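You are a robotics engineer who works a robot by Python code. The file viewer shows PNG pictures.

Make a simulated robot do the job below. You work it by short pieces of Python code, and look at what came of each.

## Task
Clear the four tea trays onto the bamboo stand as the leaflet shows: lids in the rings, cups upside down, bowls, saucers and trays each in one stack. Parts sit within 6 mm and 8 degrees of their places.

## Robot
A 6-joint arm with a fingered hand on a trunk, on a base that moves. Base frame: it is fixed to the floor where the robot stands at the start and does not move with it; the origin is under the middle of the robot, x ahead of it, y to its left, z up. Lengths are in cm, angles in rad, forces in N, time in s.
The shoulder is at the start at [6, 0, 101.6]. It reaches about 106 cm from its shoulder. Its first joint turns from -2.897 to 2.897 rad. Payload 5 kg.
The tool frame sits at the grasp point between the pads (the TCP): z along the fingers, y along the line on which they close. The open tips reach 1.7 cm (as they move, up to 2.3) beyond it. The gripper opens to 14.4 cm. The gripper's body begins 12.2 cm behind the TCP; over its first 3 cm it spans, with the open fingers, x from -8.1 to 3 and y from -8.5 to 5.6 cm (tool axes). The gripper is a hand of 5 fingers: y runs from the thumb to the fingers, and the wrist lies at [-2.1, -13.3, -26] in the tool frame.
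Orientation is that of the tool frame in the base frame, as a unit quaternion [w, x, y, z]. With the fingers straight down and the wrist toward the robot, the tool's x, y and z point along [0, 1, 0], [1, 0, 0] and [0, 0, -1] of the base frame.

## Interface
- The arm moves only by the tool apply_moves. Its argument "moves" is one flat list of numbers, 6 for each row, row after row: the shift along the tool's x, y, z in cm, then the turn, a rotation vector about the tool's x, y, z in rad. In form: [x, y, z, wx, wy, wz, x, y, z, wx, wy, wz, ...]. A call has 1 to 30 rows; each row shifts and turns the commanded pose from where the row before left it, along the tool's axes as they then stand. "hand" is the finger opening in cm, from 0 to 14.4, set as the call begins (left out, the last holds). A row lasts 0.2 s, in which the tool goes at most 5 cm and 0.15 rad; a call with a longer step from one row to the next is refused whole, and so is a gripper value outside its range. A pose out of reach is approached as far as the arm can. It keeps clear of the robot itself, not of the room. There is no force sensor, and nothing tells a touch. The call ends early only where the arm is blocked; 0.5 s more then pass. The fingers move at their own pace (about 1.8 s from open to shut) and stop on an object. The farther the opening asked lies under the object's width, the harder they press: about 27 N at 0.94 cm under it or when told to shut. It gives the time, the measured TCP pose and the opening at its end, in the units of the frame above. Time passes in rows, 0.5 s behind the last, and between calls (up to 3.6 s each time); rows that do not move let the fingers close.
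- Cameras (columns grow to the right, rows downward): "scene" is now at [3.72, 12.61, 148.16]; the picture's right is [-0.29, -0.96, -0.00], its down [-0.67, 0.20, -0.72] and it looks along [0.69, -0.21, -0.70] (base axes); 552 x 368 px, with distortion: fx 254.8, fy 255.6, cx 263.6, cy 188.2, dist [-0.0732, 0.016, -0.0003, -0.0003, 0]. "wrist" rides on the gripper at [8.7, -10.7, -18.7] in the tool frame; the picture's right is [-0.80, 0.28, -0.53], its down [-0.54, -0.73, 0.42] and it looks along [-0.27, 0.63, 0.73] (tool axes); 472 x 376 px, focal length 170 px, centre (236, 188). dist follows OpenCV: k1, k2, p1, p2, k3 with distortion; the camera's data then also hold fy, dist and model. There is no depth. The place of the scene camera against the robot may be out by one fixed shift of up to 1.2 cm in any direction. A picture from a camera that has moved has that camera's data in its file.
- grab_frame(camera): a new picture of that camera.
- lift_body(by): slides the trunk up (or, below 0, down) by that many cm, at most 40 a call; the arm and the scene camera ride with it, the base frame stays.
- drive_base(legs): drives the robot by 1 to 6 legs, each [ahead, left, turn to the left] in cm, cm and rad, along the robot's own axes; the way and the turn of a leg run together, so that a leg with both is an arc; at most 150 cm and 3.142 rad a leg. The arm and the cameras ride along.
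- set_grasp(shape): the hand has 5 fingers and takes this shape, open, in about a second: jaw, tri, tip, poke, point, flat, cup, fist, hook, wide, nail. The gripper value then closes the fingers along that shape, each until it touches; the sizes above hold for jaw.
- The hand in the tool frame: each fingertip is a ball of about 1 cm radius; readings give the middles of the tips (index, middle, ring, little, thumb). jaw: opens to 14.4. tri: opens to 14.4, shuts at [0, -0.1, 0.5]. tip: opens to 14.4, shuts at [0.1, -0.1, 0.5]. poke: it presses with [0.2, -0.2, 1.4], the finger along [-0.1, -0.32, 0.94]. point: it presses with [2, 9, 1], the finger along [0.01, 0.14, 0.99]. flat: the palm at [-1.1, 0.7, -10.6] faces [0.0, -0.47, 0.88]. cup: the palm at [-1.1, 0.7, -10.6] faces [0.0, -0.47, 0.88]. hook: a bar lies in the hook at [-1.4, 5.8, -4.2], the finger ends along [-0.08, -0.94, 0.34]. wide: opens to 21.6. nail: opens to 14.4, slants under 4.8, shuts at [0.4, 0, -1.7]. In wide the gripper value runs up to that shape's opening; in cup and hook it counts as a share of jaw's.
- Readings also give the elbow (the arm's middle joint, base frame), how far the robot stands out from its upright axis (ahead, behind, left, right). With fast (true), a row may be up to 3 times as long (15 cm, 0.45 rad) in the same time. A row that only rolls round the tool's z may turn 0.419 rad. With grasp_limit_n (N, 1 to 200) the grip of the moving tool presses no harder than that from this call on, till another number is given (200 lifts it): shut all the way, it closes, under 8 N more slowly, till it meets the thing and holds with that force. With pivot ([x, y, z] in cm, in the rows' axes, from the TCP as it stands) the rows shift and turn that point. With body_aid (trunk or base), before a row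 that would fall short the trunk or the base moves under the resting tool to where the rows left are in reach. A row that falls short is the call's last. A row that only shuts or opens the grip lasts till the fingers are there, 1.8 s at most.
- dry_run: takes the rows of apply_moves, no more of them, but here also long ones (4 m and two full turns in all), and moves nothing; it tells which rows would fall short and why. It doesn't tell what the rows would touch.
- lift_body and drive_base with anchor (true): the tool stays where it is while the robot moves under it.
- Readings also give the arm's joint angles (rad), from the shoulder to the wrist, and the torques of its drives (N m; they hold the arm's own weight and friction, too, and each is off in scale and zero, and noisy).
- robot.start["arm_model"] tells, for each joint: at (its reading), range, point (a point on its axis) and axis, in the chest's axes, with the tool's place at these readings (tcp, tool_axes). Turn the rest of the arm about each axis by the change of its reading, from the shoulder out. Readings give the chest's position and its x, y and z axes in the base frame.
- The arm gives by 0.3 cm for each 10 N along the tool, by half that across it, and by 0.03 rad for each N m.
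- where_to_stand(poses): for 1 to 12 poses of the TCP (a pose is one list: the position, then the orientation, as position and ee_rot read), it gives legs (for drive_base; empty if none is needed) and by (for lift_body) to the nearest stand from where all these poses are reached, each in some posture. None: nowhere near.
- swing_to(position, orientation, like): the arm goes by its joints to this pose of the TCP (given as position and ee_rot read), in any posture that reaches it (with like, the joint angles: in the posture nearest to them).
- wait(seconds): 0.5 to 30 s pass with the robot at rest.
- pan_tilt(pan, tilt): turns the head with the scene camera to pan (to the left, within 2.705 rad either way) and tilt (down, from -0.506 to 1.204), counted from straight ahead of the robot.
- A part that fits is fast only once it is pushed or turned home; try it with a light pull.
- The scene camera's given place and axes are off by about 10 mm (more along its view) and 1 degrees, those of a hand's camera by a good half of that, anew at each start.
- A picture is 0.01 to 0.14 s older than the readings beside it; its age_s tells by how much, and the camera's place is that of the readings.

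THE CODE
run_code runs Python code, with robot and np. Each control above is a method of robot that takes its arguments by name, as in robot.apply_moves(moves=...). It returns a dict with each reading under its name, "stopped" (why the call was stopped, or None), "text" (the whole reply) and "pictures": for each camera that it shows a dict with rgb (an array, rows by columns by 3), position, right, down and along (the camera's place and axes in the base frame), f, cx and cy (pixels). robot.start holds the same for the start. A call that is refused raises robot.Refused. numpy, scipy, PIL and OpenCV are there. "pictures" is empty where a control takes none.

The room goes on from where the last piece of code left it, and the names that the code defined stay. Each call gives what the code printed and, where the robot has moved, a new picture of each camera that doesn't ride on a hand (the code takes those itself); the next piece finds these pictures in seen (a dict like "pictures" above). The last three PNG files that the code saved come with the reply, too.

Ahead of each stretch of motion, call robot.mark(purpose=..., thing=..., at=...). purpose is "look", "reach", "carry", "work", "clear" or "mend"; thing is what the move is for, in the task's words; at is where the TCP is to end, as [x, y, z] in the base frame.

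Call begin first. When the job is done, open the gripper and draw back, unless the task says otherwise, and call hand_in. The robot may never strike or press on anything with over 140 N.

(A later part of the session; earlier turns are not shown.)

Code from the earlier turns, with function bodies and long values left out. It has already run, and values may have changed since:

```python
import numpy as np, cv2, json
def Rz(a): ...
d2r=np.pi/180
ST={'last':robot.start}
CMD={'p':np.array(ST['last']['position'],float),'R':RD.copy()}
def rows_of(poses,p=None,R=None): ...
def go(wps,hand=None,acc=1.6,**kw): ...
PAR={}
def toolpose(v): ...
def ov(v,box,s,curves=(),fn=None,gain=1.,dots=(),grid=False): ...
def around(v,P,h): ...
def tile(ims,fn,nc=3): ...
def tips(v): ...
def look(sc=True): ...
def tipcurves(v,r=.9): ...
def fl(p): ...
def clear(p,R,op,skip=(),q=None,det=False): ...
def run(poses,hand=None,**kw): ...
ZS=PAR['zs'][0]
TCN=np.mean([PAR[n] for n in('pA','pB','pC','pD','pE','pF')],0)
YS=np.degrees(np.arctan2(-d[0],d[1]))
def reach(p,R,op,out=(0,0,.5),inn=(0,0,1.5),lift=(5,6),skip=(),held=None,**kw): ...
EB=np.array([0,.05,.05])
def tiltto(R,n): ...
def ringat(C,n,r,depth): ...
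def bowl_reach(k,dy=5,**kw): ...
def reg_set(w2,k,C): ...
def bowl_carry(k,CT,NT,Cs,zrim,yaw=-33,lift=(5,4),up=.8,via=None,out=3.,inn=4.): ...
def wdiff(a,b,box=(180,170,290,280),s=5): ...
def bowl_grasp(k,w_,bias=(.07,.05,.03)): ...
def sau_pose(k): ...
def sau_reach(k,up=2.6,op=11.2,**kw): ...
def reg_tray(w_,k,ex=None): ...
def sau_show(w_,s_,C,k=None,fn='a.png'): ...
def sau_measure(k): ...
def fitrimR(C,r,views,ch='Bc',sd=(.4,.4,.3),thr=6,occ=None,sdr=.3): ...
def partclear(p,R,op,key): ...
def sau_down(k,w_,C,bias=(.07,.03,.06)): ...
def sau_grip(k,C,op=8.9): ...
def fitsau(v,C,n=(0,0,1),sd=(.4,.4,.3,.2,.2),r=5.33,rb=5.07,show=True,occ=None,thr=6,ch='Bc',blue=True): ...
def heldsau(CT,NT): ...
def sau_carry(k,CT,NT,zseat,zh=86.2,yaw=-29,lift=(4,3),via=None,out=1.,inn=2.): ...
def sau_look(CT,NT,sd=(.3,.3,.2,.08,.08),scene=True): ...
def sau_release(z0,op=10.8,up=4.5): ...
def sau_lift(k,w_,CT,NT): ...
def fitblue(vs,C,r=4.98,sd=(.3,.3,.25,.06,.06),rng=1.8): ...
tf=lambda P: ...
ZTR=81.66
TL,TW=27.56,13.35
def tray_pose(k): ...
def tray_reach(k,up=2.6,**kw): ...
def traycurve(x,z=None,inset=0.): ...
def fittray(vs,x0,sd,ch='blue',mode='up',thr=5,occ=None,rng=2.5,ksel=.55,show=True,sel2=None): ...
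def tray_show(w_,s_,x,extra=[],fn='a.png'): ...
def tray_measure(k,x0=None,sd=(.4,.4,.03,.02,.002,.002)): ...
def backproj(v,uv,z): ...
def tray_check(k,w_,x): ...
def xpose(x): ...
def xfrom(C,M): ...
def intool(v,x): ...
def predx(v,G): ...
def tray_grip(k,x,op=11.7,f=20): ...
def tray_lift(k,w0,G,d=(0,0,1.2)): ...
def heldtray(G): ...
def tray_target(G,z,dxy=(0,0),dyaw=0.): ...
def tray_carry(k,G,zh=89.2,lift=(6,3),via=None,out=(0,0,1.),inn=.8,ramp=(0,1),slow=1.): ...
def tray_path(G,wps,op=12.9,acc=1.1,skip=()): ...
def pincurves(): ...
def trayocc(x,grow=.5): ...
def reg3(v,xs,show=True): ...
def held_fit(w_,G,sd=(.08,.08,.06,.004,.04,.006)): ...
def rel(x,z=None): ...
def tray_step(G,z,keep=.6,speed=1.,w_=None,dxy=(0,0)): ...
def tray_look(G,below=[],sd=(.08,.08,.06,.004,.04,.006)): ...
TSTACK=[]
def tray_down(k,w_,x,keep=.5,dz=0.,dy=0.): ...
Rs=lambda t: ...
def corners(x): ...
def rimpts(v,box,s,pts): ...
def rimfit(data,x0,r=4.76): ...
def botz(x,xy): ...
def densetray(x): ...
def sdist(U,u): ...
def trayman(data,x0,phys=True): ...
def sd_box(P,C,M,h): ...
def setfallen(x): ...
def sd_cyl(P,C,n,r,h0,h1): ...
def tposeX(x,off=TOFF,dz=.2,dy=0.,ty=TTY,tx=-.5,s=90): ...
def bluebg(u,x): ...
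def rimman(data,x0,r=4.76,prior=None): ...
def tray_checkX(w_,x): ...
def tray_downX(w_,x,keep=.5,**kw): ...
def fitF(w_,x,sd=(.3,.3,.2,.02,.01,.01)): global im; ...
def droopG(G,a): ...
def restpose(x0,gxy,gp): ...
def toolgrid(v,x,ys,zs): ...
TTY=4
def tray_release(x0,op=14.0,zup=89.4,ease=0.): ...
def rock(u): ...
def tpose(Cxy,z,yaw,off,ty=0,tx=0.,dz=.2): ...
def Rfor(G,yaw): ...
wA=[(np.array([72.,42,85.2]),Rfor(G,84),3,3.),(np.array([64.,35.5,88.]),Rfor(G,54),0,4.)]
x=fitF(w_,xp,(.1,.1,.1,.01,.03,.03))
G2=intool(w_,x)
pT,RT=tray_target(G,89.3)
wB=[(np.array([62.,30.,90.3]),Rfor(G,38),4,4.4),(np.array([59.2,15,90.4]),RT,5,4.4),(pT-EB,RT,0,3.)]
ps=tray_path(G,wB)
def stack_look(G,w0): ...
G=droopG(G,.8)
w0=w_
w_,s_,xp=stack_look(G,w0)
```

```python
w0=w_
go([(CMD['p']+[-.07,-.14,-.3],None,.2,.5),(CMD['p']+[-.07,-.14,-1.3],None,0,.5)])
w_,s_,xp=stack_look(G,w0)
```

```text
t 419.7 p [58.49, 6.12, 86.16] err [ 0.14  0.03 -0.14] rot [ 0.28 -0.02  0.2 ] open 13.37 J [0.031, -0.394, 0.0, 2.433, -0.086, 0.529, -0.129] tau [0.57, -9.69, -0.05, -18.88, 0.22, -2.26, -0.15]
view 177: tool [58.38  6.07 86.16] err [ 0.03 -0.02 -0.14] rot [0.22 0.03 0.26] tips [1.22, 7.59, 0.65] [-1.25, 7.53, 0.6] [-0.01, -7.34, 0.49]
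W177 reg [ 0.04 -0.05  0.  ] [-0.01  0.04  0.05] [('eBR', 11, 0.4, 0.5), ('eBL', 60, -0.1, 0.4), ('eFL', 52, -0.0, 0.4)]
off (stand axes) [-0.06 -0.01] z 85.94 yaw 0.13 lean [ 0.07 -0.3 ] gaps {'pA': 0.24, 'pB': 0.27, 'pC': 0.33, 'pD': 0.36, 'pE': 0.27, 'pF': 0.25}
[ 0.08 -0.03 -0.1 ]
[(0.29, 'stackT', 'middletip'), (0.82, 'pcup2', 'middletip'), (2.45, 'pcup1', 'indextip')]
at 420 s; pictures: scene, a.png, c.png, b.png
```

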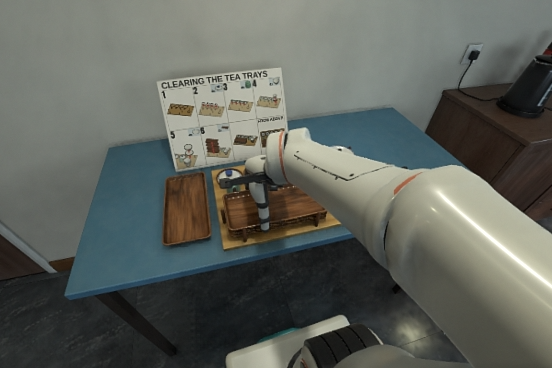

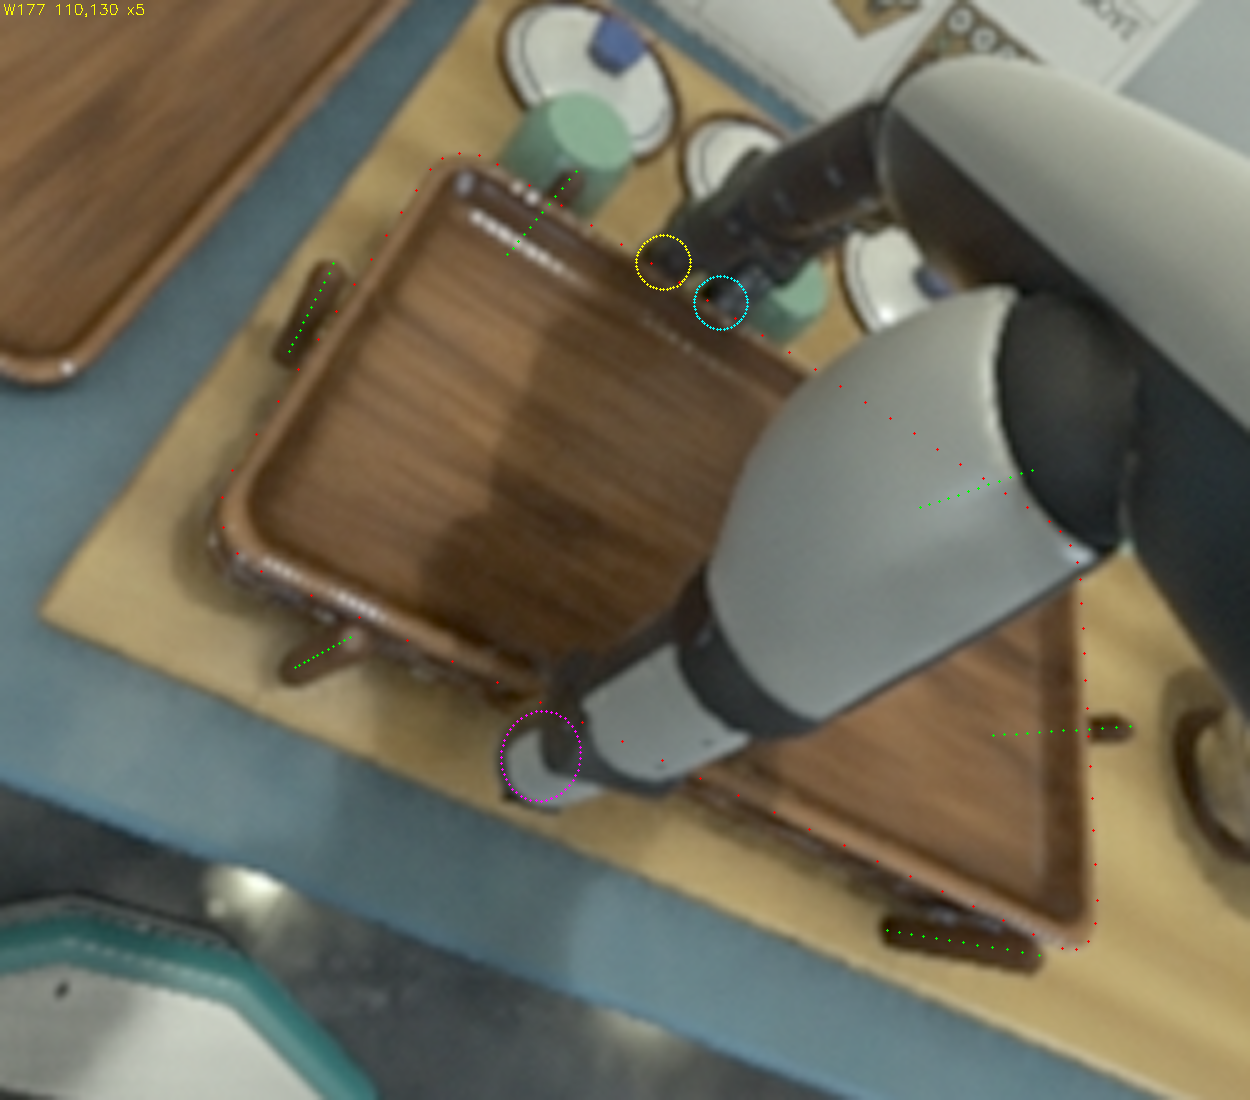

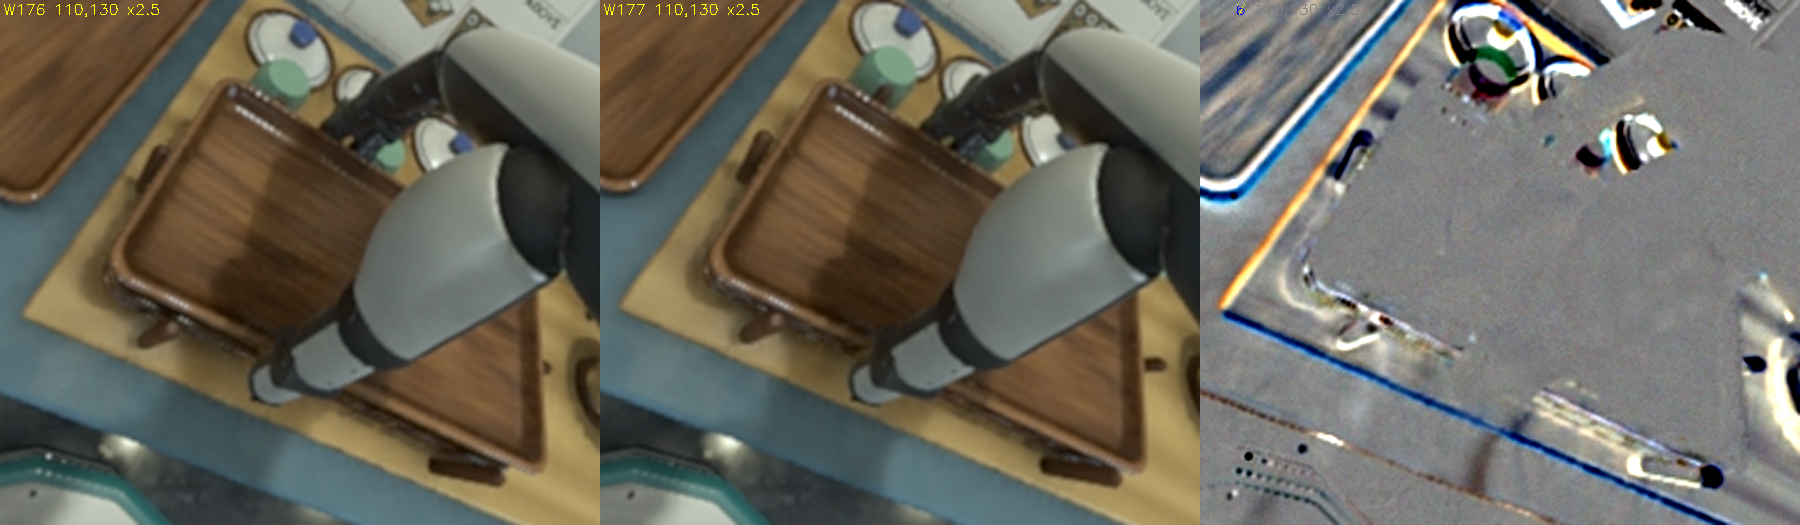

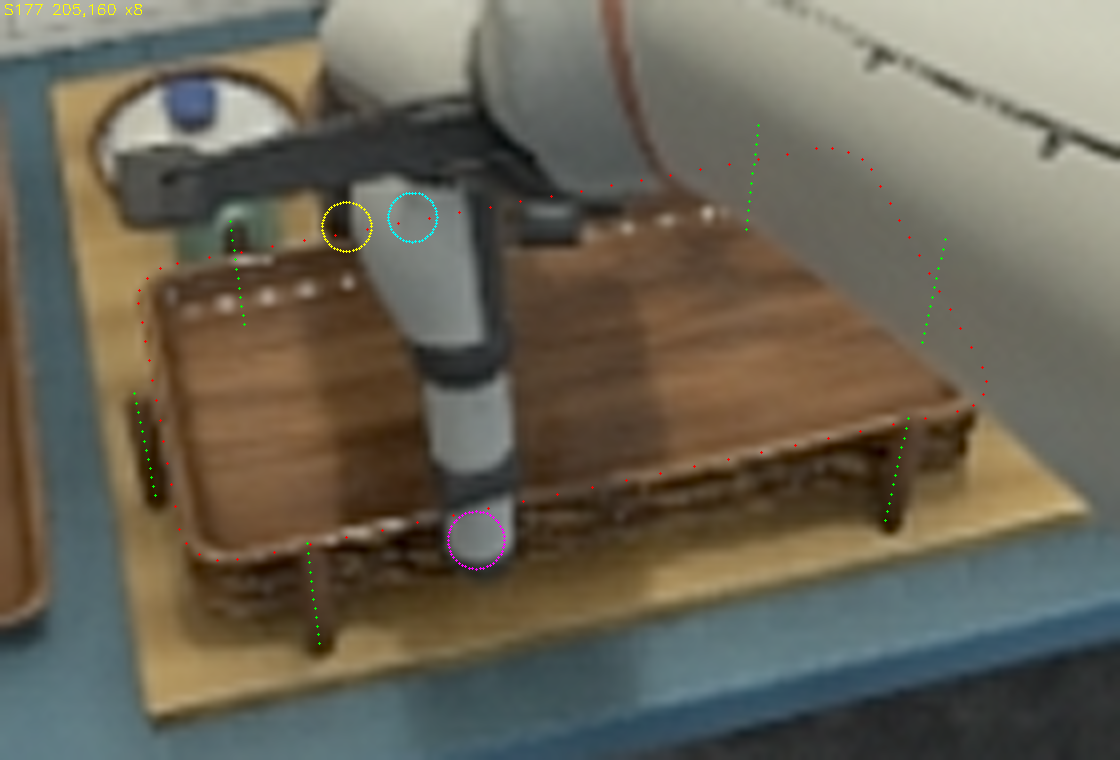

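```python
w0=w_
go([(CMD['p']+[0,0,-.22],None,0,.3)])
w_,s_=look(); xp=predx(w_,G); reg3(w_,[xp]+[t[1] for t in TSTACK],show=False); xp=predx(w_,G); rel(xp)
tile(wdiff(w0,w_,(110,130,350,340),2.5),'c.png')
```

```text
t 420.3 p [58.48, 5.99, 86.23] err [ 0.13 -0.1   0.15] rot [ 0.28 -0.02  0.2 ] open 13.37 J [0.031, -0.394, 0.0, 2.436, -0.082, 0.524, -0.129] tau [-0.4, -8.78, -0.06, -17.25, 0.06, -1.69, -0.1]
view 178: tool [58.3   6.01 86.07] err [-0.05 -0.08 -0.01] rot [0.24 0.   0.27] tips [1.22, 7.59, 0.65] [-1.25, 7.53, 0.6] [-0.01, -7.34, 0.49]
off (stand axes) [-0.11 -0.06] z 85.81 yaw 0.15 lean [ 0.05 -0.31] gaps {'pA': 0.19, 'pB': 0.32, 'pC': 0.38, 'pD': 0.4, 'pE': 0.22, 'pF': 0.21}
at 420 s; pictures: scene, c.png
```

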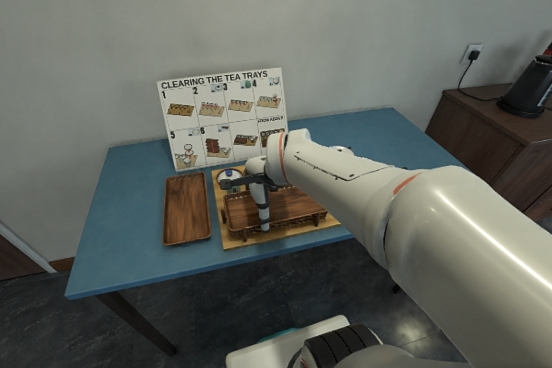

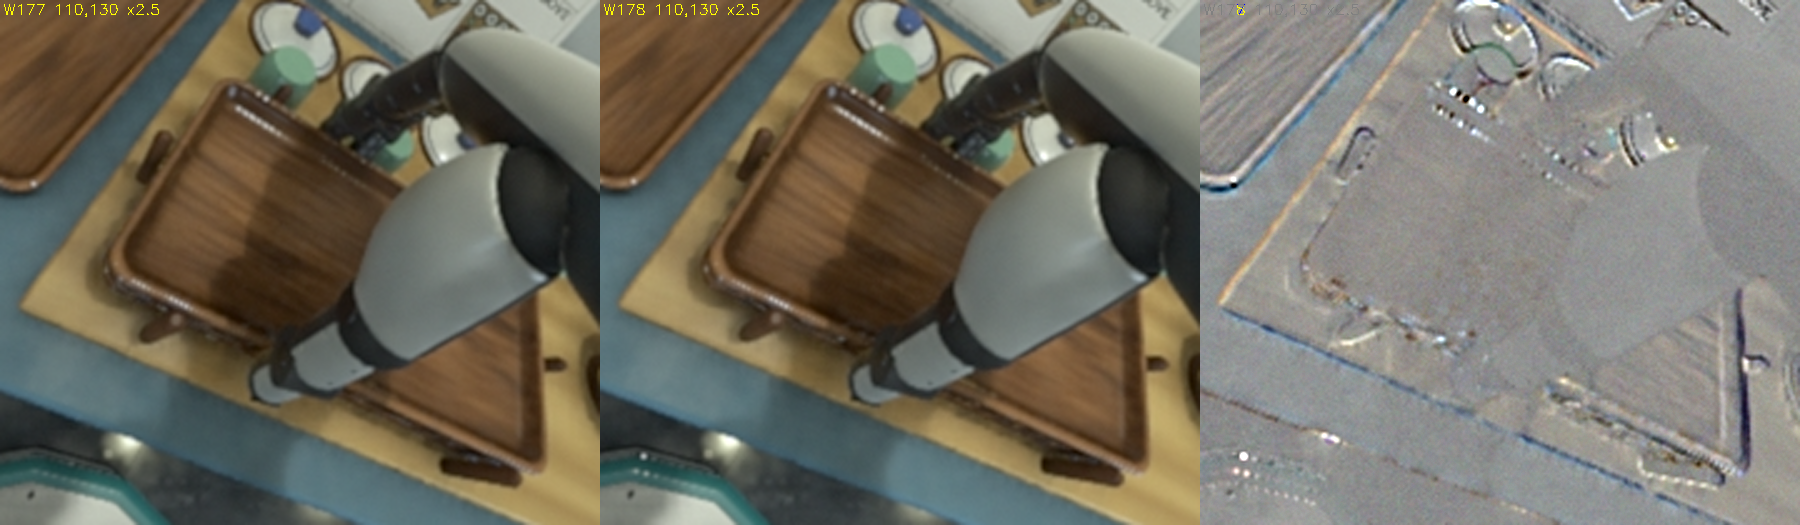

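```python
w_,s_,x=tray_release(xp,zup=89.0,ease=.08)
tile([ov(w_,(110,130,360,350),3.6,[traycurve(xp)],gain=1.4),ov(s_,(205,160,345,255),6.5,[],gain=1.4)],'a.png')
FL,BL=PAR['FL'][:2],PAR['BL'][:2]; t_=(BL-FL)/np.linalg.norm(BL-FL); n_=np.array([-t_[1],t_[0]]); print(FL,BL,n_)
x2=fittray([w_],[*PAR['T2'][:2],ZTR,PAR['T2'][2],0,0],(.3,.3,.03,.02,.002,.002))
a_=np.array([np.cos(x2[3]),np.sin(x2[3])]); u_=np.array([-a_[1],a_[0]])
for s in(-6,-4,0,4,6): print(s,round((x2[:2]+s*a_-TW/2*u_-FL)@n_,2))
```

```text
t 422.4 p [58.41, 5.98, 89.05] err [ 0.06 -0.11  0.05] rot [ 0.12 -0.01  0.19] open 13.59 J [0.031, -0.428, 0.0, 2.388, -0.119, 0.616, -0.143] tau [-0.08, -8.47, 0.0, -18.17, 0.1, -1.91, -0.06]
view 179: tool [58.39  5.93 89.01] err [ 0.04 -0.16  0.01] rot [ 0.02 -0.1   0.16] tips [1.15, 7.49, 0.7] [-1.35, 7.99, 0.54] [0.0, -8.0, 0.26]
tray [58.31  1.41 85.66] yaw,tilt [-92.9   -0.54   1.63] sd [0.04 0.02 0.07] [0.22 0.45 0.53] [('W179', 39, 0.2, 1.6)]
off (stand axes) [-0.2  -0.01] z 85.66 yaw 0.32 lean [1.59 0.63] gaps {'pA': 0.07, 'pB': 0.27, 'pC': 0.5, 'pD': 0.45, 'pE': 0.27, 'pF': 0.16}
[50.93 17.74] [82.65 16.04] [0.05 1.  ]
tray [69.57 25.64 81.63] yaw,tilt [-3.73 -0.09 -0.07] sd [0.02 0.02 0.02] [0.11 0.1  0.09] [('W179', 80, 0.3, 0.6)]
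-6 2.28
-4 2.26
0 2.21
4 2.17
6 2.14
at 422 s; pictures: scene, a.png
```

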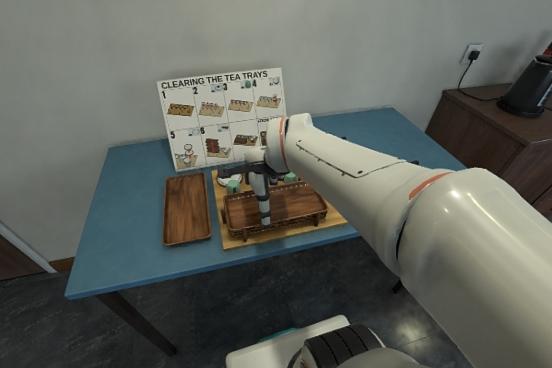

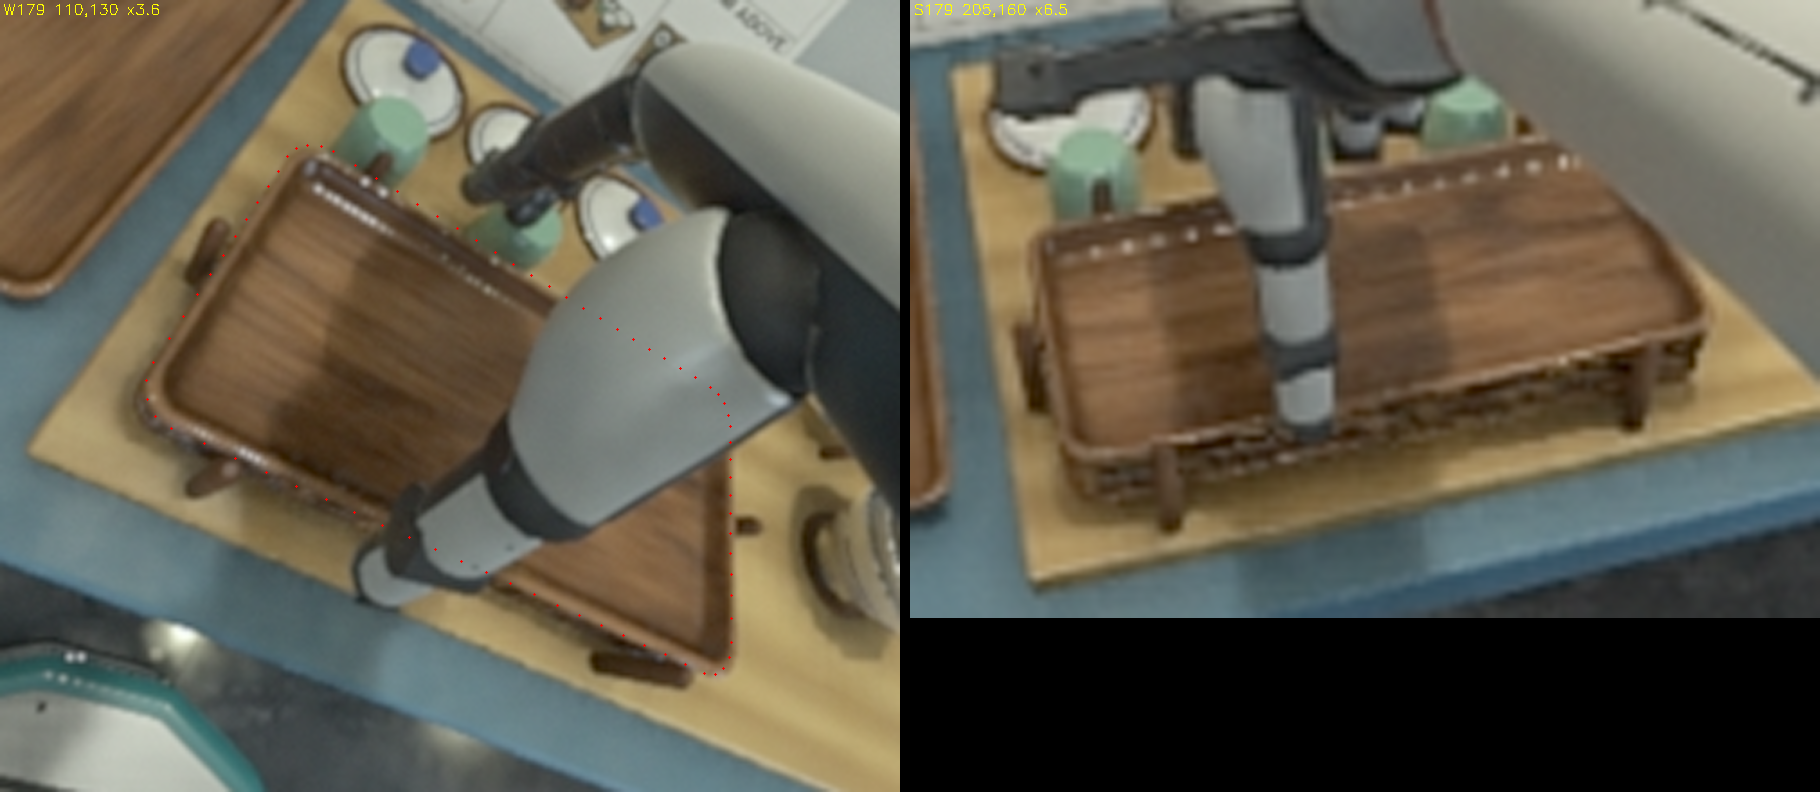

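```python
TOFF=-4.3; X2=x2
p,R=tposeX(X2,off=TOFF,dz=.14,ty=TTY,tx=0,dy=.45)
ps=reach(p+[0,0,2.4]-EB,R,14.4,out=(.2,0,1.),inn=(0,0,2.),lift=(3,8),via=[(64,16,93)])
print([pp.round(1).tolist() for pp,_ in ps]); print(robot.dry_run(moves=rows_of(ps[:30]))['text'][:100])
```

```text
rows 16 ik 0.0 dq [0.02 0.08 0.06 0.04 0.06 0.16] J4max 2.39 J6 0.62 1.34 J7 -2.04 -0.14 
    clear [(1.29, 'tray2', 'thumbtip', 15), (1.79, 'stackT', 'thumbtip', 14), (3.29, 'pC', 'indextip', 2), (3.94, 'pB', 'thumbtip', 11)] held 
[[58.6, 6.1, 90.0], [59.0, 6.7, 91.1], [59.8, 8.1, 91.7], [60.5, 9.7, 92.2], [61.2, 11.4, 92.4], [61.9, 13.2, 92.6], [62.5, 14.9, 92.7], [63.0, 16.7, 92.6], [63.6, 18.5, 92.5], [64.0, 20.2, 92.2], [64.5, 22.0, 91.7], [64.9, 23.7, 90.9], [65.2, 25.3, 89.5], [65.3, 26.2, 87.0], [65.3, 26.3, 85.0], [65.3, 26.3, 84.1]]
every row is in reach
fingertips at the last pose, as now bent (base frame): [[64.6, 33.7, 83.5], [6
at 422 s; pictures: scene
```

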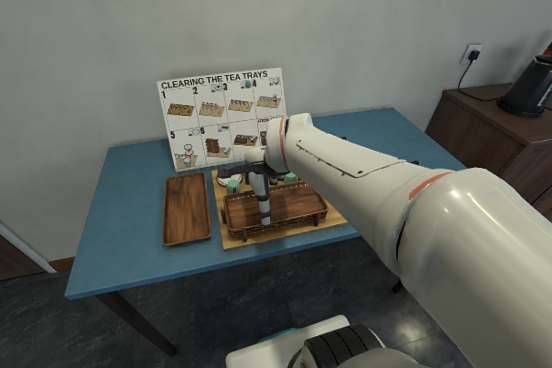

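```python
robot.mark(purpose='reach',thing='last tray',at=fl(p))
run(ps,hand=14.4)
w_,s_=look(); reg3(w_,[t[1] for t in TSTACK]+[X2]); x=fittray([w_],X2,(.3,.3,.03,.02,.002,.002)); tray_checkX(w_,x); print('thumb from stand',(tips(w_)[4,:2]-FL)@n_)
edge=np.array([[*(FL+t_*s),ZS] for s in np.linspace(0,31.7,60)])
ov(w_,(60,130,350,360),4.5,[traycurve(x),edge]+tipcurves(w_),'a.png',gain=1.3,dots=ST['dots'][w_])
ov(s_,around(s_,x[:3],64),7,[traycurve(x),edge]+tipcurves(s_),'b.png',gain=1.2)
```

```text
t 426.8 p [65.57, 26.09, 84.07] err [ 0.25 -0.17 -0.05] rot [ 0.19 -0.04  0.17] open 14.36 J [-0.155, 0.307, 0.0, 1.751, 0.367, 1.311, -2.046] tau [-0.15, -23.24, 0.08, -14.81, 2.31, 1.06, -0.05]
view 180: tool [65.52 25.96 83.96] err [ 0.2  -0.3  -0.16] rot [ 0.16 -0.09  0.15] tips [1.25, 8.11, 0.49] [-1.25, 8.2, 0.58] [0.03, -8.25, 0.31]
W180 reg [-0.    0.01 -0.01] [-0.01  0.01  0.02] [('eBL', 49, -0.0, 0.4)]
tray [69.55 25.67 81.65] yaw,tilt [-3.68 -0.03 -0.03] sd [0.02 0.02 0.02] [0.1  0.11 0.1 ] [('W180', 57, -0.2, 0.6)]
tips across [ 8.12  8.22 -8.24] along [-5.32 -2.84 -4.07] over rim [1.93 1.67 1.99] hand y in tray [-0.  1.  0.]
thumb from stand 0.7256932529087721
at 427 s; pictures: scene, a.png, b.png
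```

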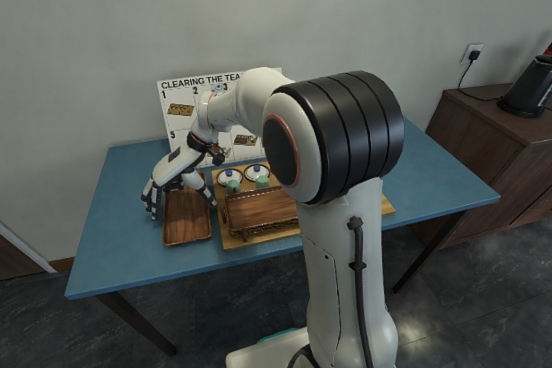

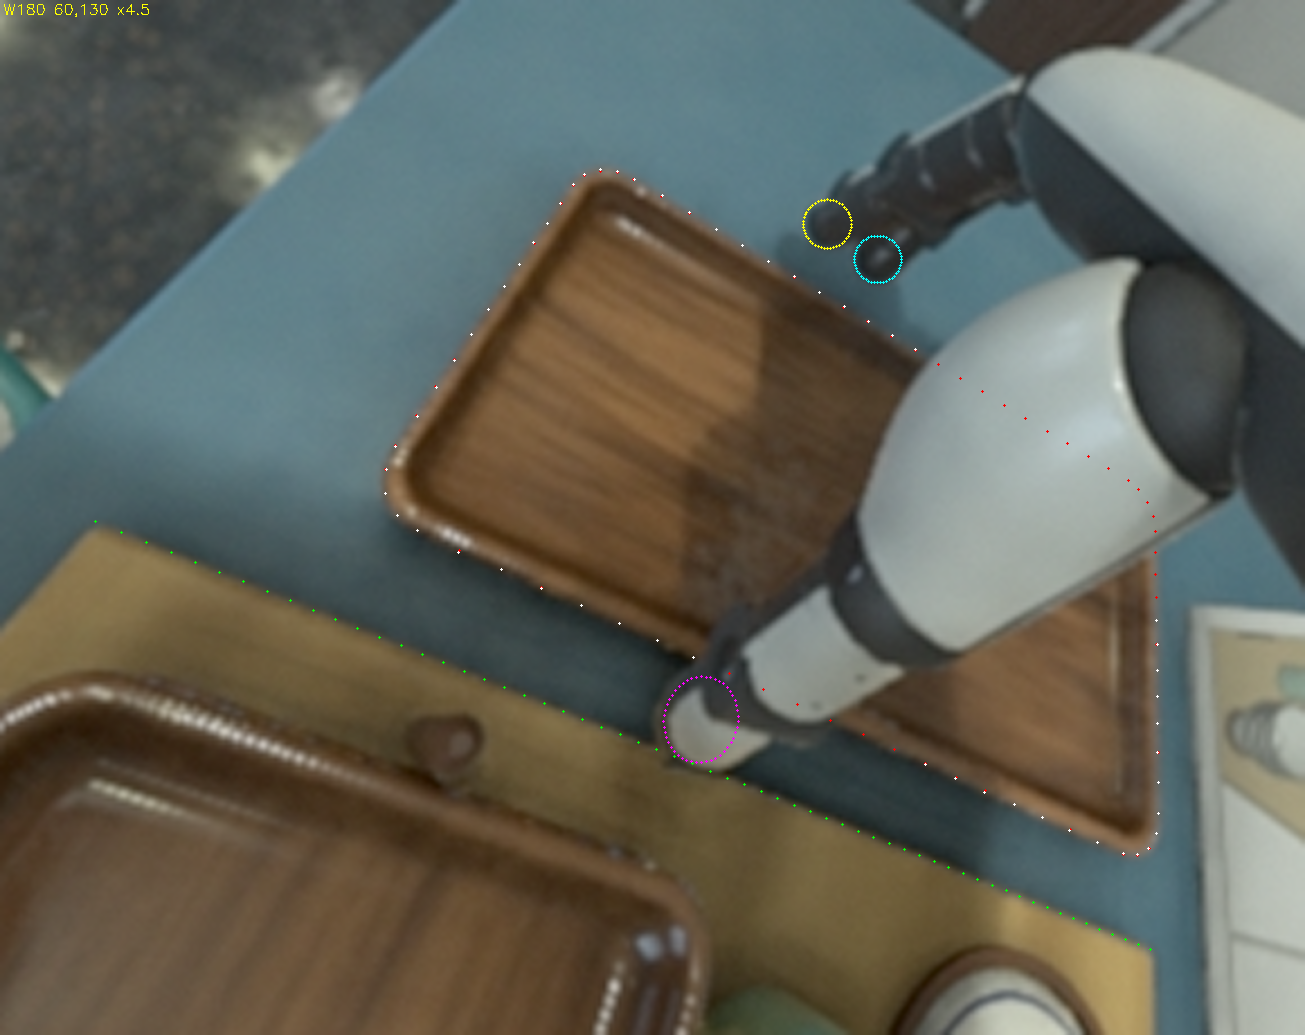

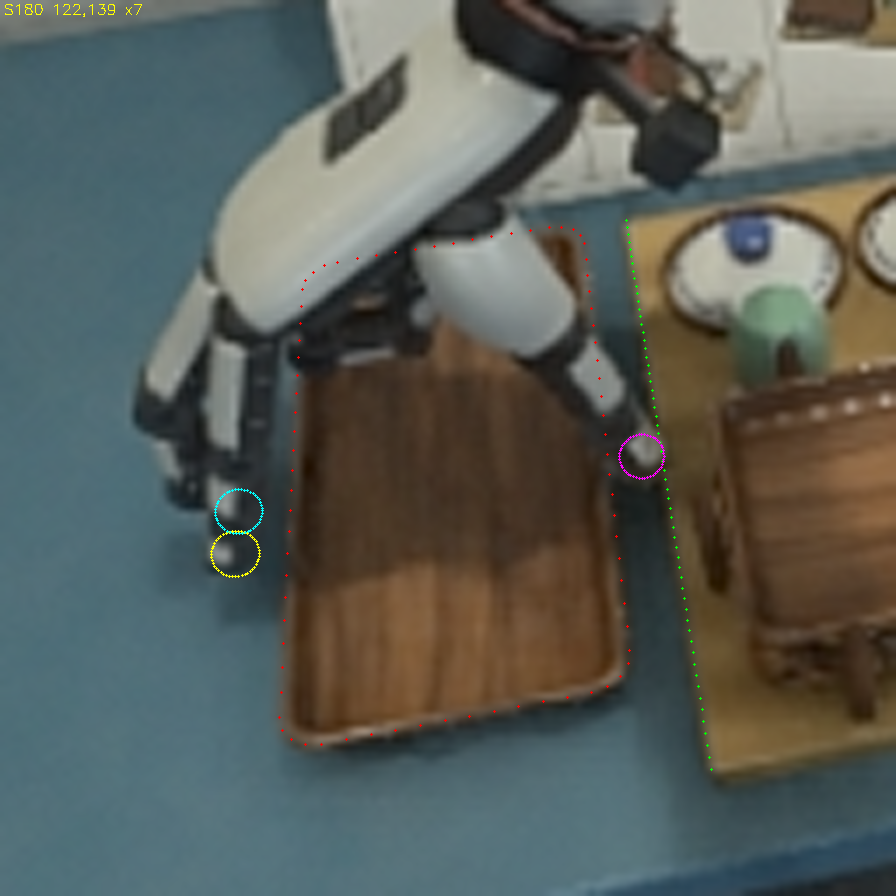

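```python
N3=np.r_[n_,0]; T3=np.r_[t_,0]; w0=w_
d=N3*.42-T3*.15
go([(CMD['p']+d+[0,0,-.6],None,.5,1.),(CMD['p']+d+[0,0,-1.62],None,0,.7)])
w_,s_=look(); reg3(w_,[t[1] for t in TSTACK]+[X2],show=False); x=fittray([w_],X2,(.3,.3,.05,.02,.002,.002)); tray_checkX(w_,x); print('thumb from stand',(tips(w_)[4,:2]-FL)@n_)
tile([ov(w_,(170,240,280,330),8,[traycurve(x),edge]+tipcurves(w_),gain=1.4),ov(s_,(195,180,235,225),16,[traycurve(x),edge]+tipcurves(s_),gain=1.3)],'a.png')
```

```text
t 427.8 p [65.24, 26.47, 82.55] err [ 0.05 -0.22  0.05] rot [ 0.19 -0.04  0.17] open 14.36 J [-0.164, 0.319, 0.0, 1.775, 0.393, 1.272, -2.053] tau [-0.21, -23.77, -0.04, -14.28, 2.1, 1.04, -0.05]
view 181: tool [65.24 26.47 82.4 ] err [ 0.05 -0.22 -0.1 ] rot [ 0.15 -0.06  0.2 ] tips [1.25, 8.11, 0.49] [-1.25, 8.2, 0.58] [0.03, -8.25, 0.31]
tray [69.58 25.67 81.65] yaw,tilt [-3.67 -0.04 -0.03] sd [0.02 0.02 0.03] [0.1  0.11 0.1 ] [('W181', 57, -0.1, 0.9)]
tips across [ 8.51  8.6  -7.85] along [-5.67 -3.18 -4.41] over rim [0.34 0.08 0.42] hand y in tray [-0.  1.  0.]
thumb from stand 1.122195852368197
at 428 s; pictures: scene, a.png
```

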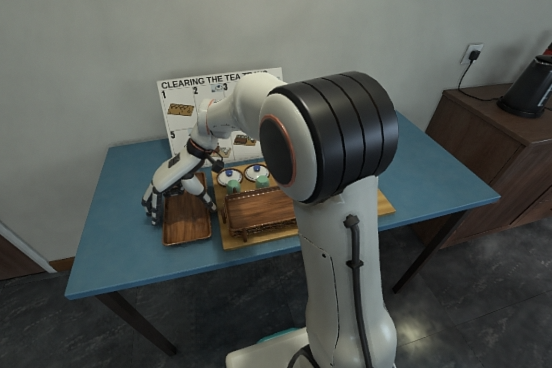

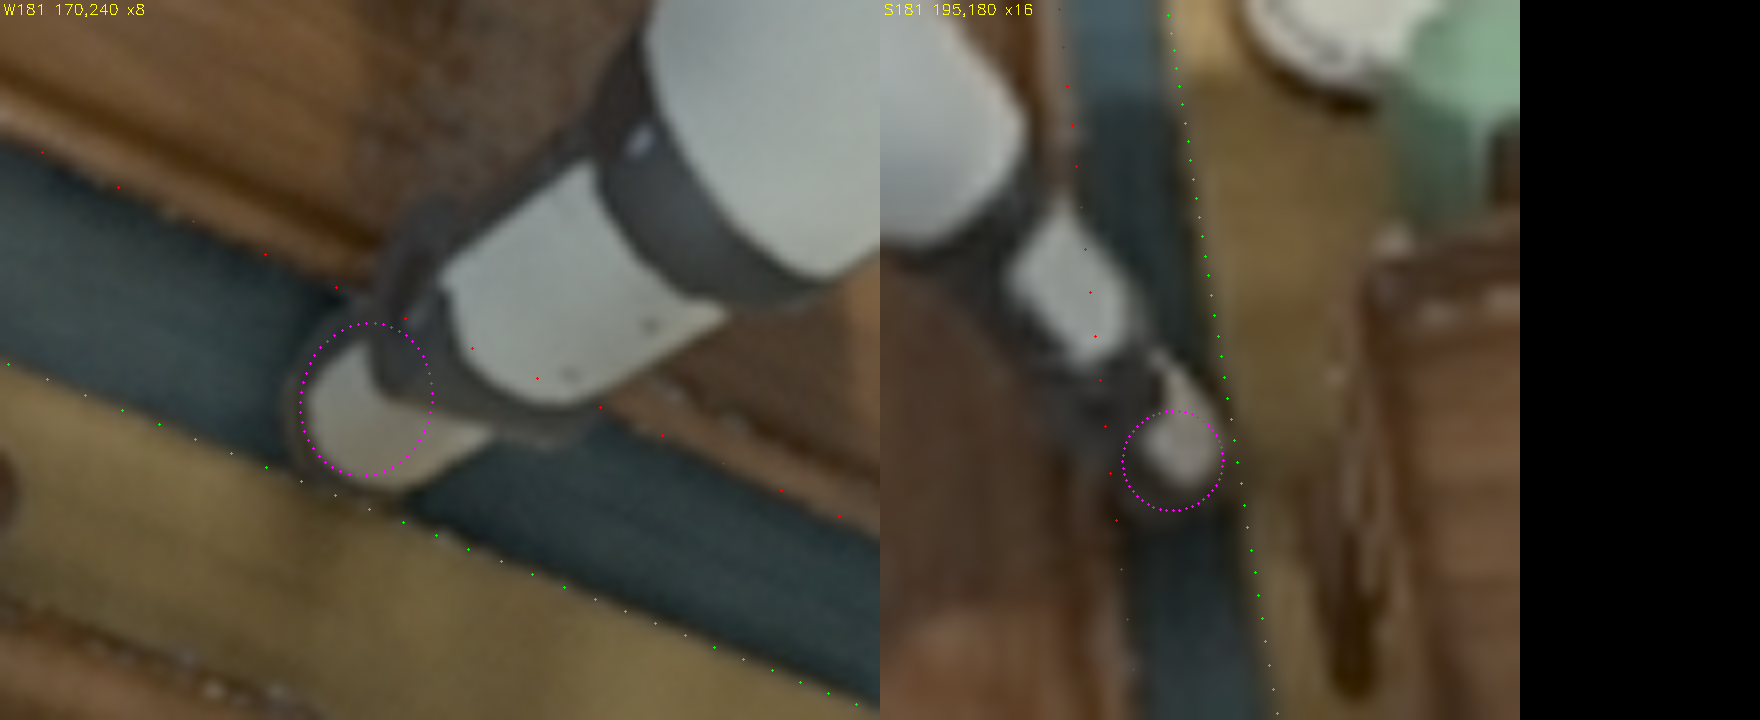

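```python
w0=w_
robot.mark(purpose='work',thing='last tray, push it off the stand to make room for the thumb',at=fl(CMD['p']+N3*1.+[0,0,-.62]))
go([(CMD['p']+N3*.22+[0,0,-.42],None,.2,.4),(CMD['p']+N3*1.0+[0,0,-.62],None,0,.4)])
w_,s_=look(); reg3(w_,[t[1] for t in TSTACK]+[X2],show=False); x=fittray([w_],X2+[0,.65,0,-.03,0,0],(.3,.4,.05,.03,.003,.003),rng=4); tray_checkX(w_,x); print('thumb from stand',(tips(w_)[4,:2]-FL)@n_)
ov(w_,(100,130,350,350),4.5,[traycurve(x),edge]+tipcurves(w_),'a.png',gain=1.3,dots=ST['dots'][w_])
```

```text
t 429.1 p [65.19, 27.54, 81.9] err [-0.05 -0.15  0.02] rot [ 0.08 -0.03  0.17] open 14.36 J [-0.183, 0.33, 0.0, 1.772, 0.405, 1.25, -2.035] tau [0.29, -24.63, -0.08, -14.84, 2.41, 1.05, -0.13]
view 182: tool [65.44 27.42 81.89] err [ 0.19 -0.27  0.01] rot [ 0.03 -0.06  0.18] tips [1.25, 8.11, 0.49] [-1.25, 8.2, 0.58] [0.03, -8.25, 0.31]
tray [69.91 26.45 81.68] yaw,tilt [-5.41  0.01 -0.04] sd [0.02 0.02 0.03] [0.1  0.14 0.13] [('W182', 58, -0.2, 0.8)]
tips across [ 8.55  8.72 -7.76] along [-6.07 -3.59 -4.33] over rim [-0.21 -0.47 -0.09] hand y in tray [-0.03  1.   -0.  ]
thumb from stand 2.133782784279799
at 429 s; pictures: scene, a.png
```

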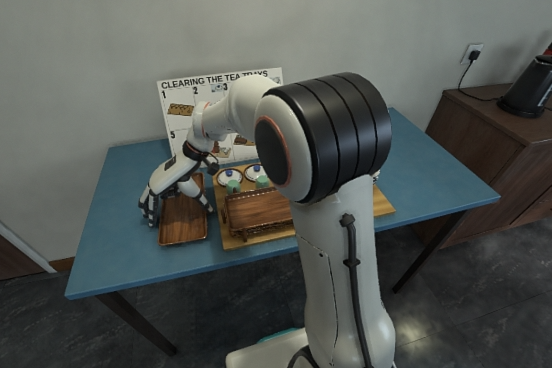

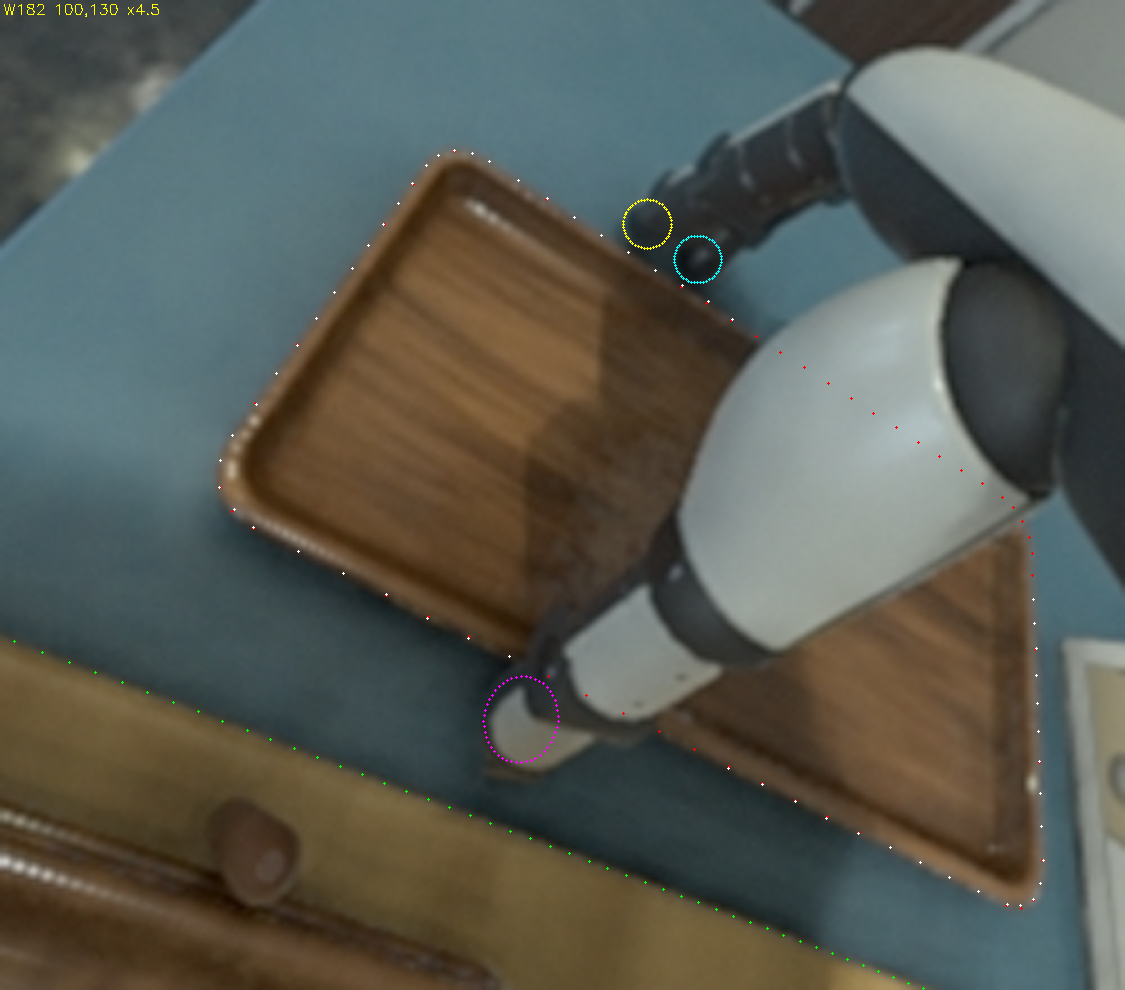

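```python
go([(CMD['p']-N3*.6+[0,0,-.11],Rz(-1.8*d2r)@CMD['R'],0,.4)])
w_,s_=look(); x=fittray([w_],x,(.3,.3,.1,.02,.003,.003)); tray_checkX(w_,x); print('thumb from stand',(tips(w_)[4,:2]-FL)@n_)
T_=(tips(w_)[[0,1,4]]-x[:3])@xpose(x)[1]
if T_[1,2]<-.4 and T_[2,2]<-.15 and abs(T_[0,1]+T_[2,1])<.6:
    w_,x,G=tray_grip(2,x,op=11.7,f=22)
    T_=(tips(w_)[[0,1,4]]-x[:3])@xpose(x)[1]
    if T_[1,2]<-.3 and T_[2,2]<-.2:
        w0=w_; G0=G
        robot.mark(purpose='carry',thing='last tray onto the tray stack',at=fl(tpose(TCN,87.25,YS,TOFF,TTY)[0]))
        go([(CMD['p']+[0,0,1.3],None,0,.7)])
        w_,s_=look(); xp=predx(w_,G); tile(wdiff(w0,w_,(110,130,350,340),2.5),'c.png')
        ov(w_,(110,130,350,340),5,[traycurve(xp)]+tipcurves(w_),'a.png',gain=1.3)
        x=fittray([w_],xp,(.2,.2,.15,.02,.04,.04),rng=3.5); tray_checkX(w_,x); G=intool(w_,x)
```

```text
t 430.2 p [65.16, 27.0, 81.86] err [-0.05 -0.09  0.09] rot [0.03 0.2  0.25] open 14.17 J [-0.173, 0.319, 0.0, 1.789, 0.415, 1.234, -2.019] tau [0.28, -24.18, -0.07, -14.78, 2.04, 1.1, -0.07]
view 183: tool [65.24 26.94 81.76] err [ 0.02 -0.15 -0.01] rot [0.11 0.09 0.31] tips [1.25, 8.11, 0.49] [-1.25, 8.2, 0.58] [0.03, -8.25, 0.31]
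tray [69.79 26.54 81.64] yaw,tilt [-5.36  0.06 -0.01] sd [0.02 0.02 0.03] [0.1  0.15 0.13] [('W183', 57, 0.0, 0.7)]
tips across [ 8.09  8.18 -8.27] along [-5.88 -3.39 -4.61] over rim [-0.3  -0.56 -0.19] hand y in tray [-0.  1. -0.]
thumb from stand 1.7168480036078764
t 431.3 p [65.2, 26.98, 81.94] err [-0.01 -0.11  0.17] rot [-0.09  0.2   0.26] open 13.33 J [-0.173, 0.319, 0.0, 1.787, 0.412, 1.236, -2.018] tau [-0.21, -22.4, -0.03, -13.69, 2.07, 1.1, -0.14]
view 184: tool [65.23 26.97 81.92] err [ 0.02 -0.12  0.15] rot [0.05 0.08 0.27] tips [1.16, 7.6, 0.63] [-1.32, 7.44, 0.56] [-0.01, -7.34, 0.51]
tray [69.78 26.79 81.7 ] yaw,tilt [-5.22  0.23 -0.09] sd [0.02 0.02 0.04] [0.12 0.31 0.26] [('W184', 53, -0.1, 0.6)]
in tool [-4.55  0.24 -0.11] normal [ 0.07 -0.   -1.  ] long axis [-1.    0.   -0.07]
tips across [ 7.37  7.2  -7.58] along [-5.74 -3.26 -4.57] over rim [-0.34 -0.44 -0.29] yaw diff -0.028227595290786667
t 432.3 p [65.31, 27.02, 83.06] err [ 0.1  -0.07 -0.01] rot [-0.01 -0.14 -0.32] open 13.29 J [-0.173, 0.3, 0.0, 1.782, 0.398, 1.25, -1.998] tau [-0.15, -24.4, -0.02, -15.66, 2.3, 1.06, -0.05]
view 185: tool [65.29 26.73 82.95] err [ 0.08 -0.36 -0.12] rot [-0.16 -0.12 -0.16] tips [1.16, 7.6, 0.63] [-1.32, 7.44, 0.56] [-0.01, -7.34, 0.51]
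tray [69.82 26.49 82.72] yaw,tilt [-5.73 -0.22  0.38] sd [0.02 0.03 0.05] [0.13 0.4  0.33] [('W185', 54, -0.0, 0.9)]
tips across [ 7.39  7.24 -7.55] along [-5.74 -3.26 -4.55] over rim [-0.36 -0.44 -0.31] hand y in tray [-0.  1.  0.]
in tool [-4.54  0.2  -0.07] normal [ 0.06  0.   -1.  ] long axis [-1.   -0.   -0.06]
at 432 s; pictures: scene, c.png, a.png
```

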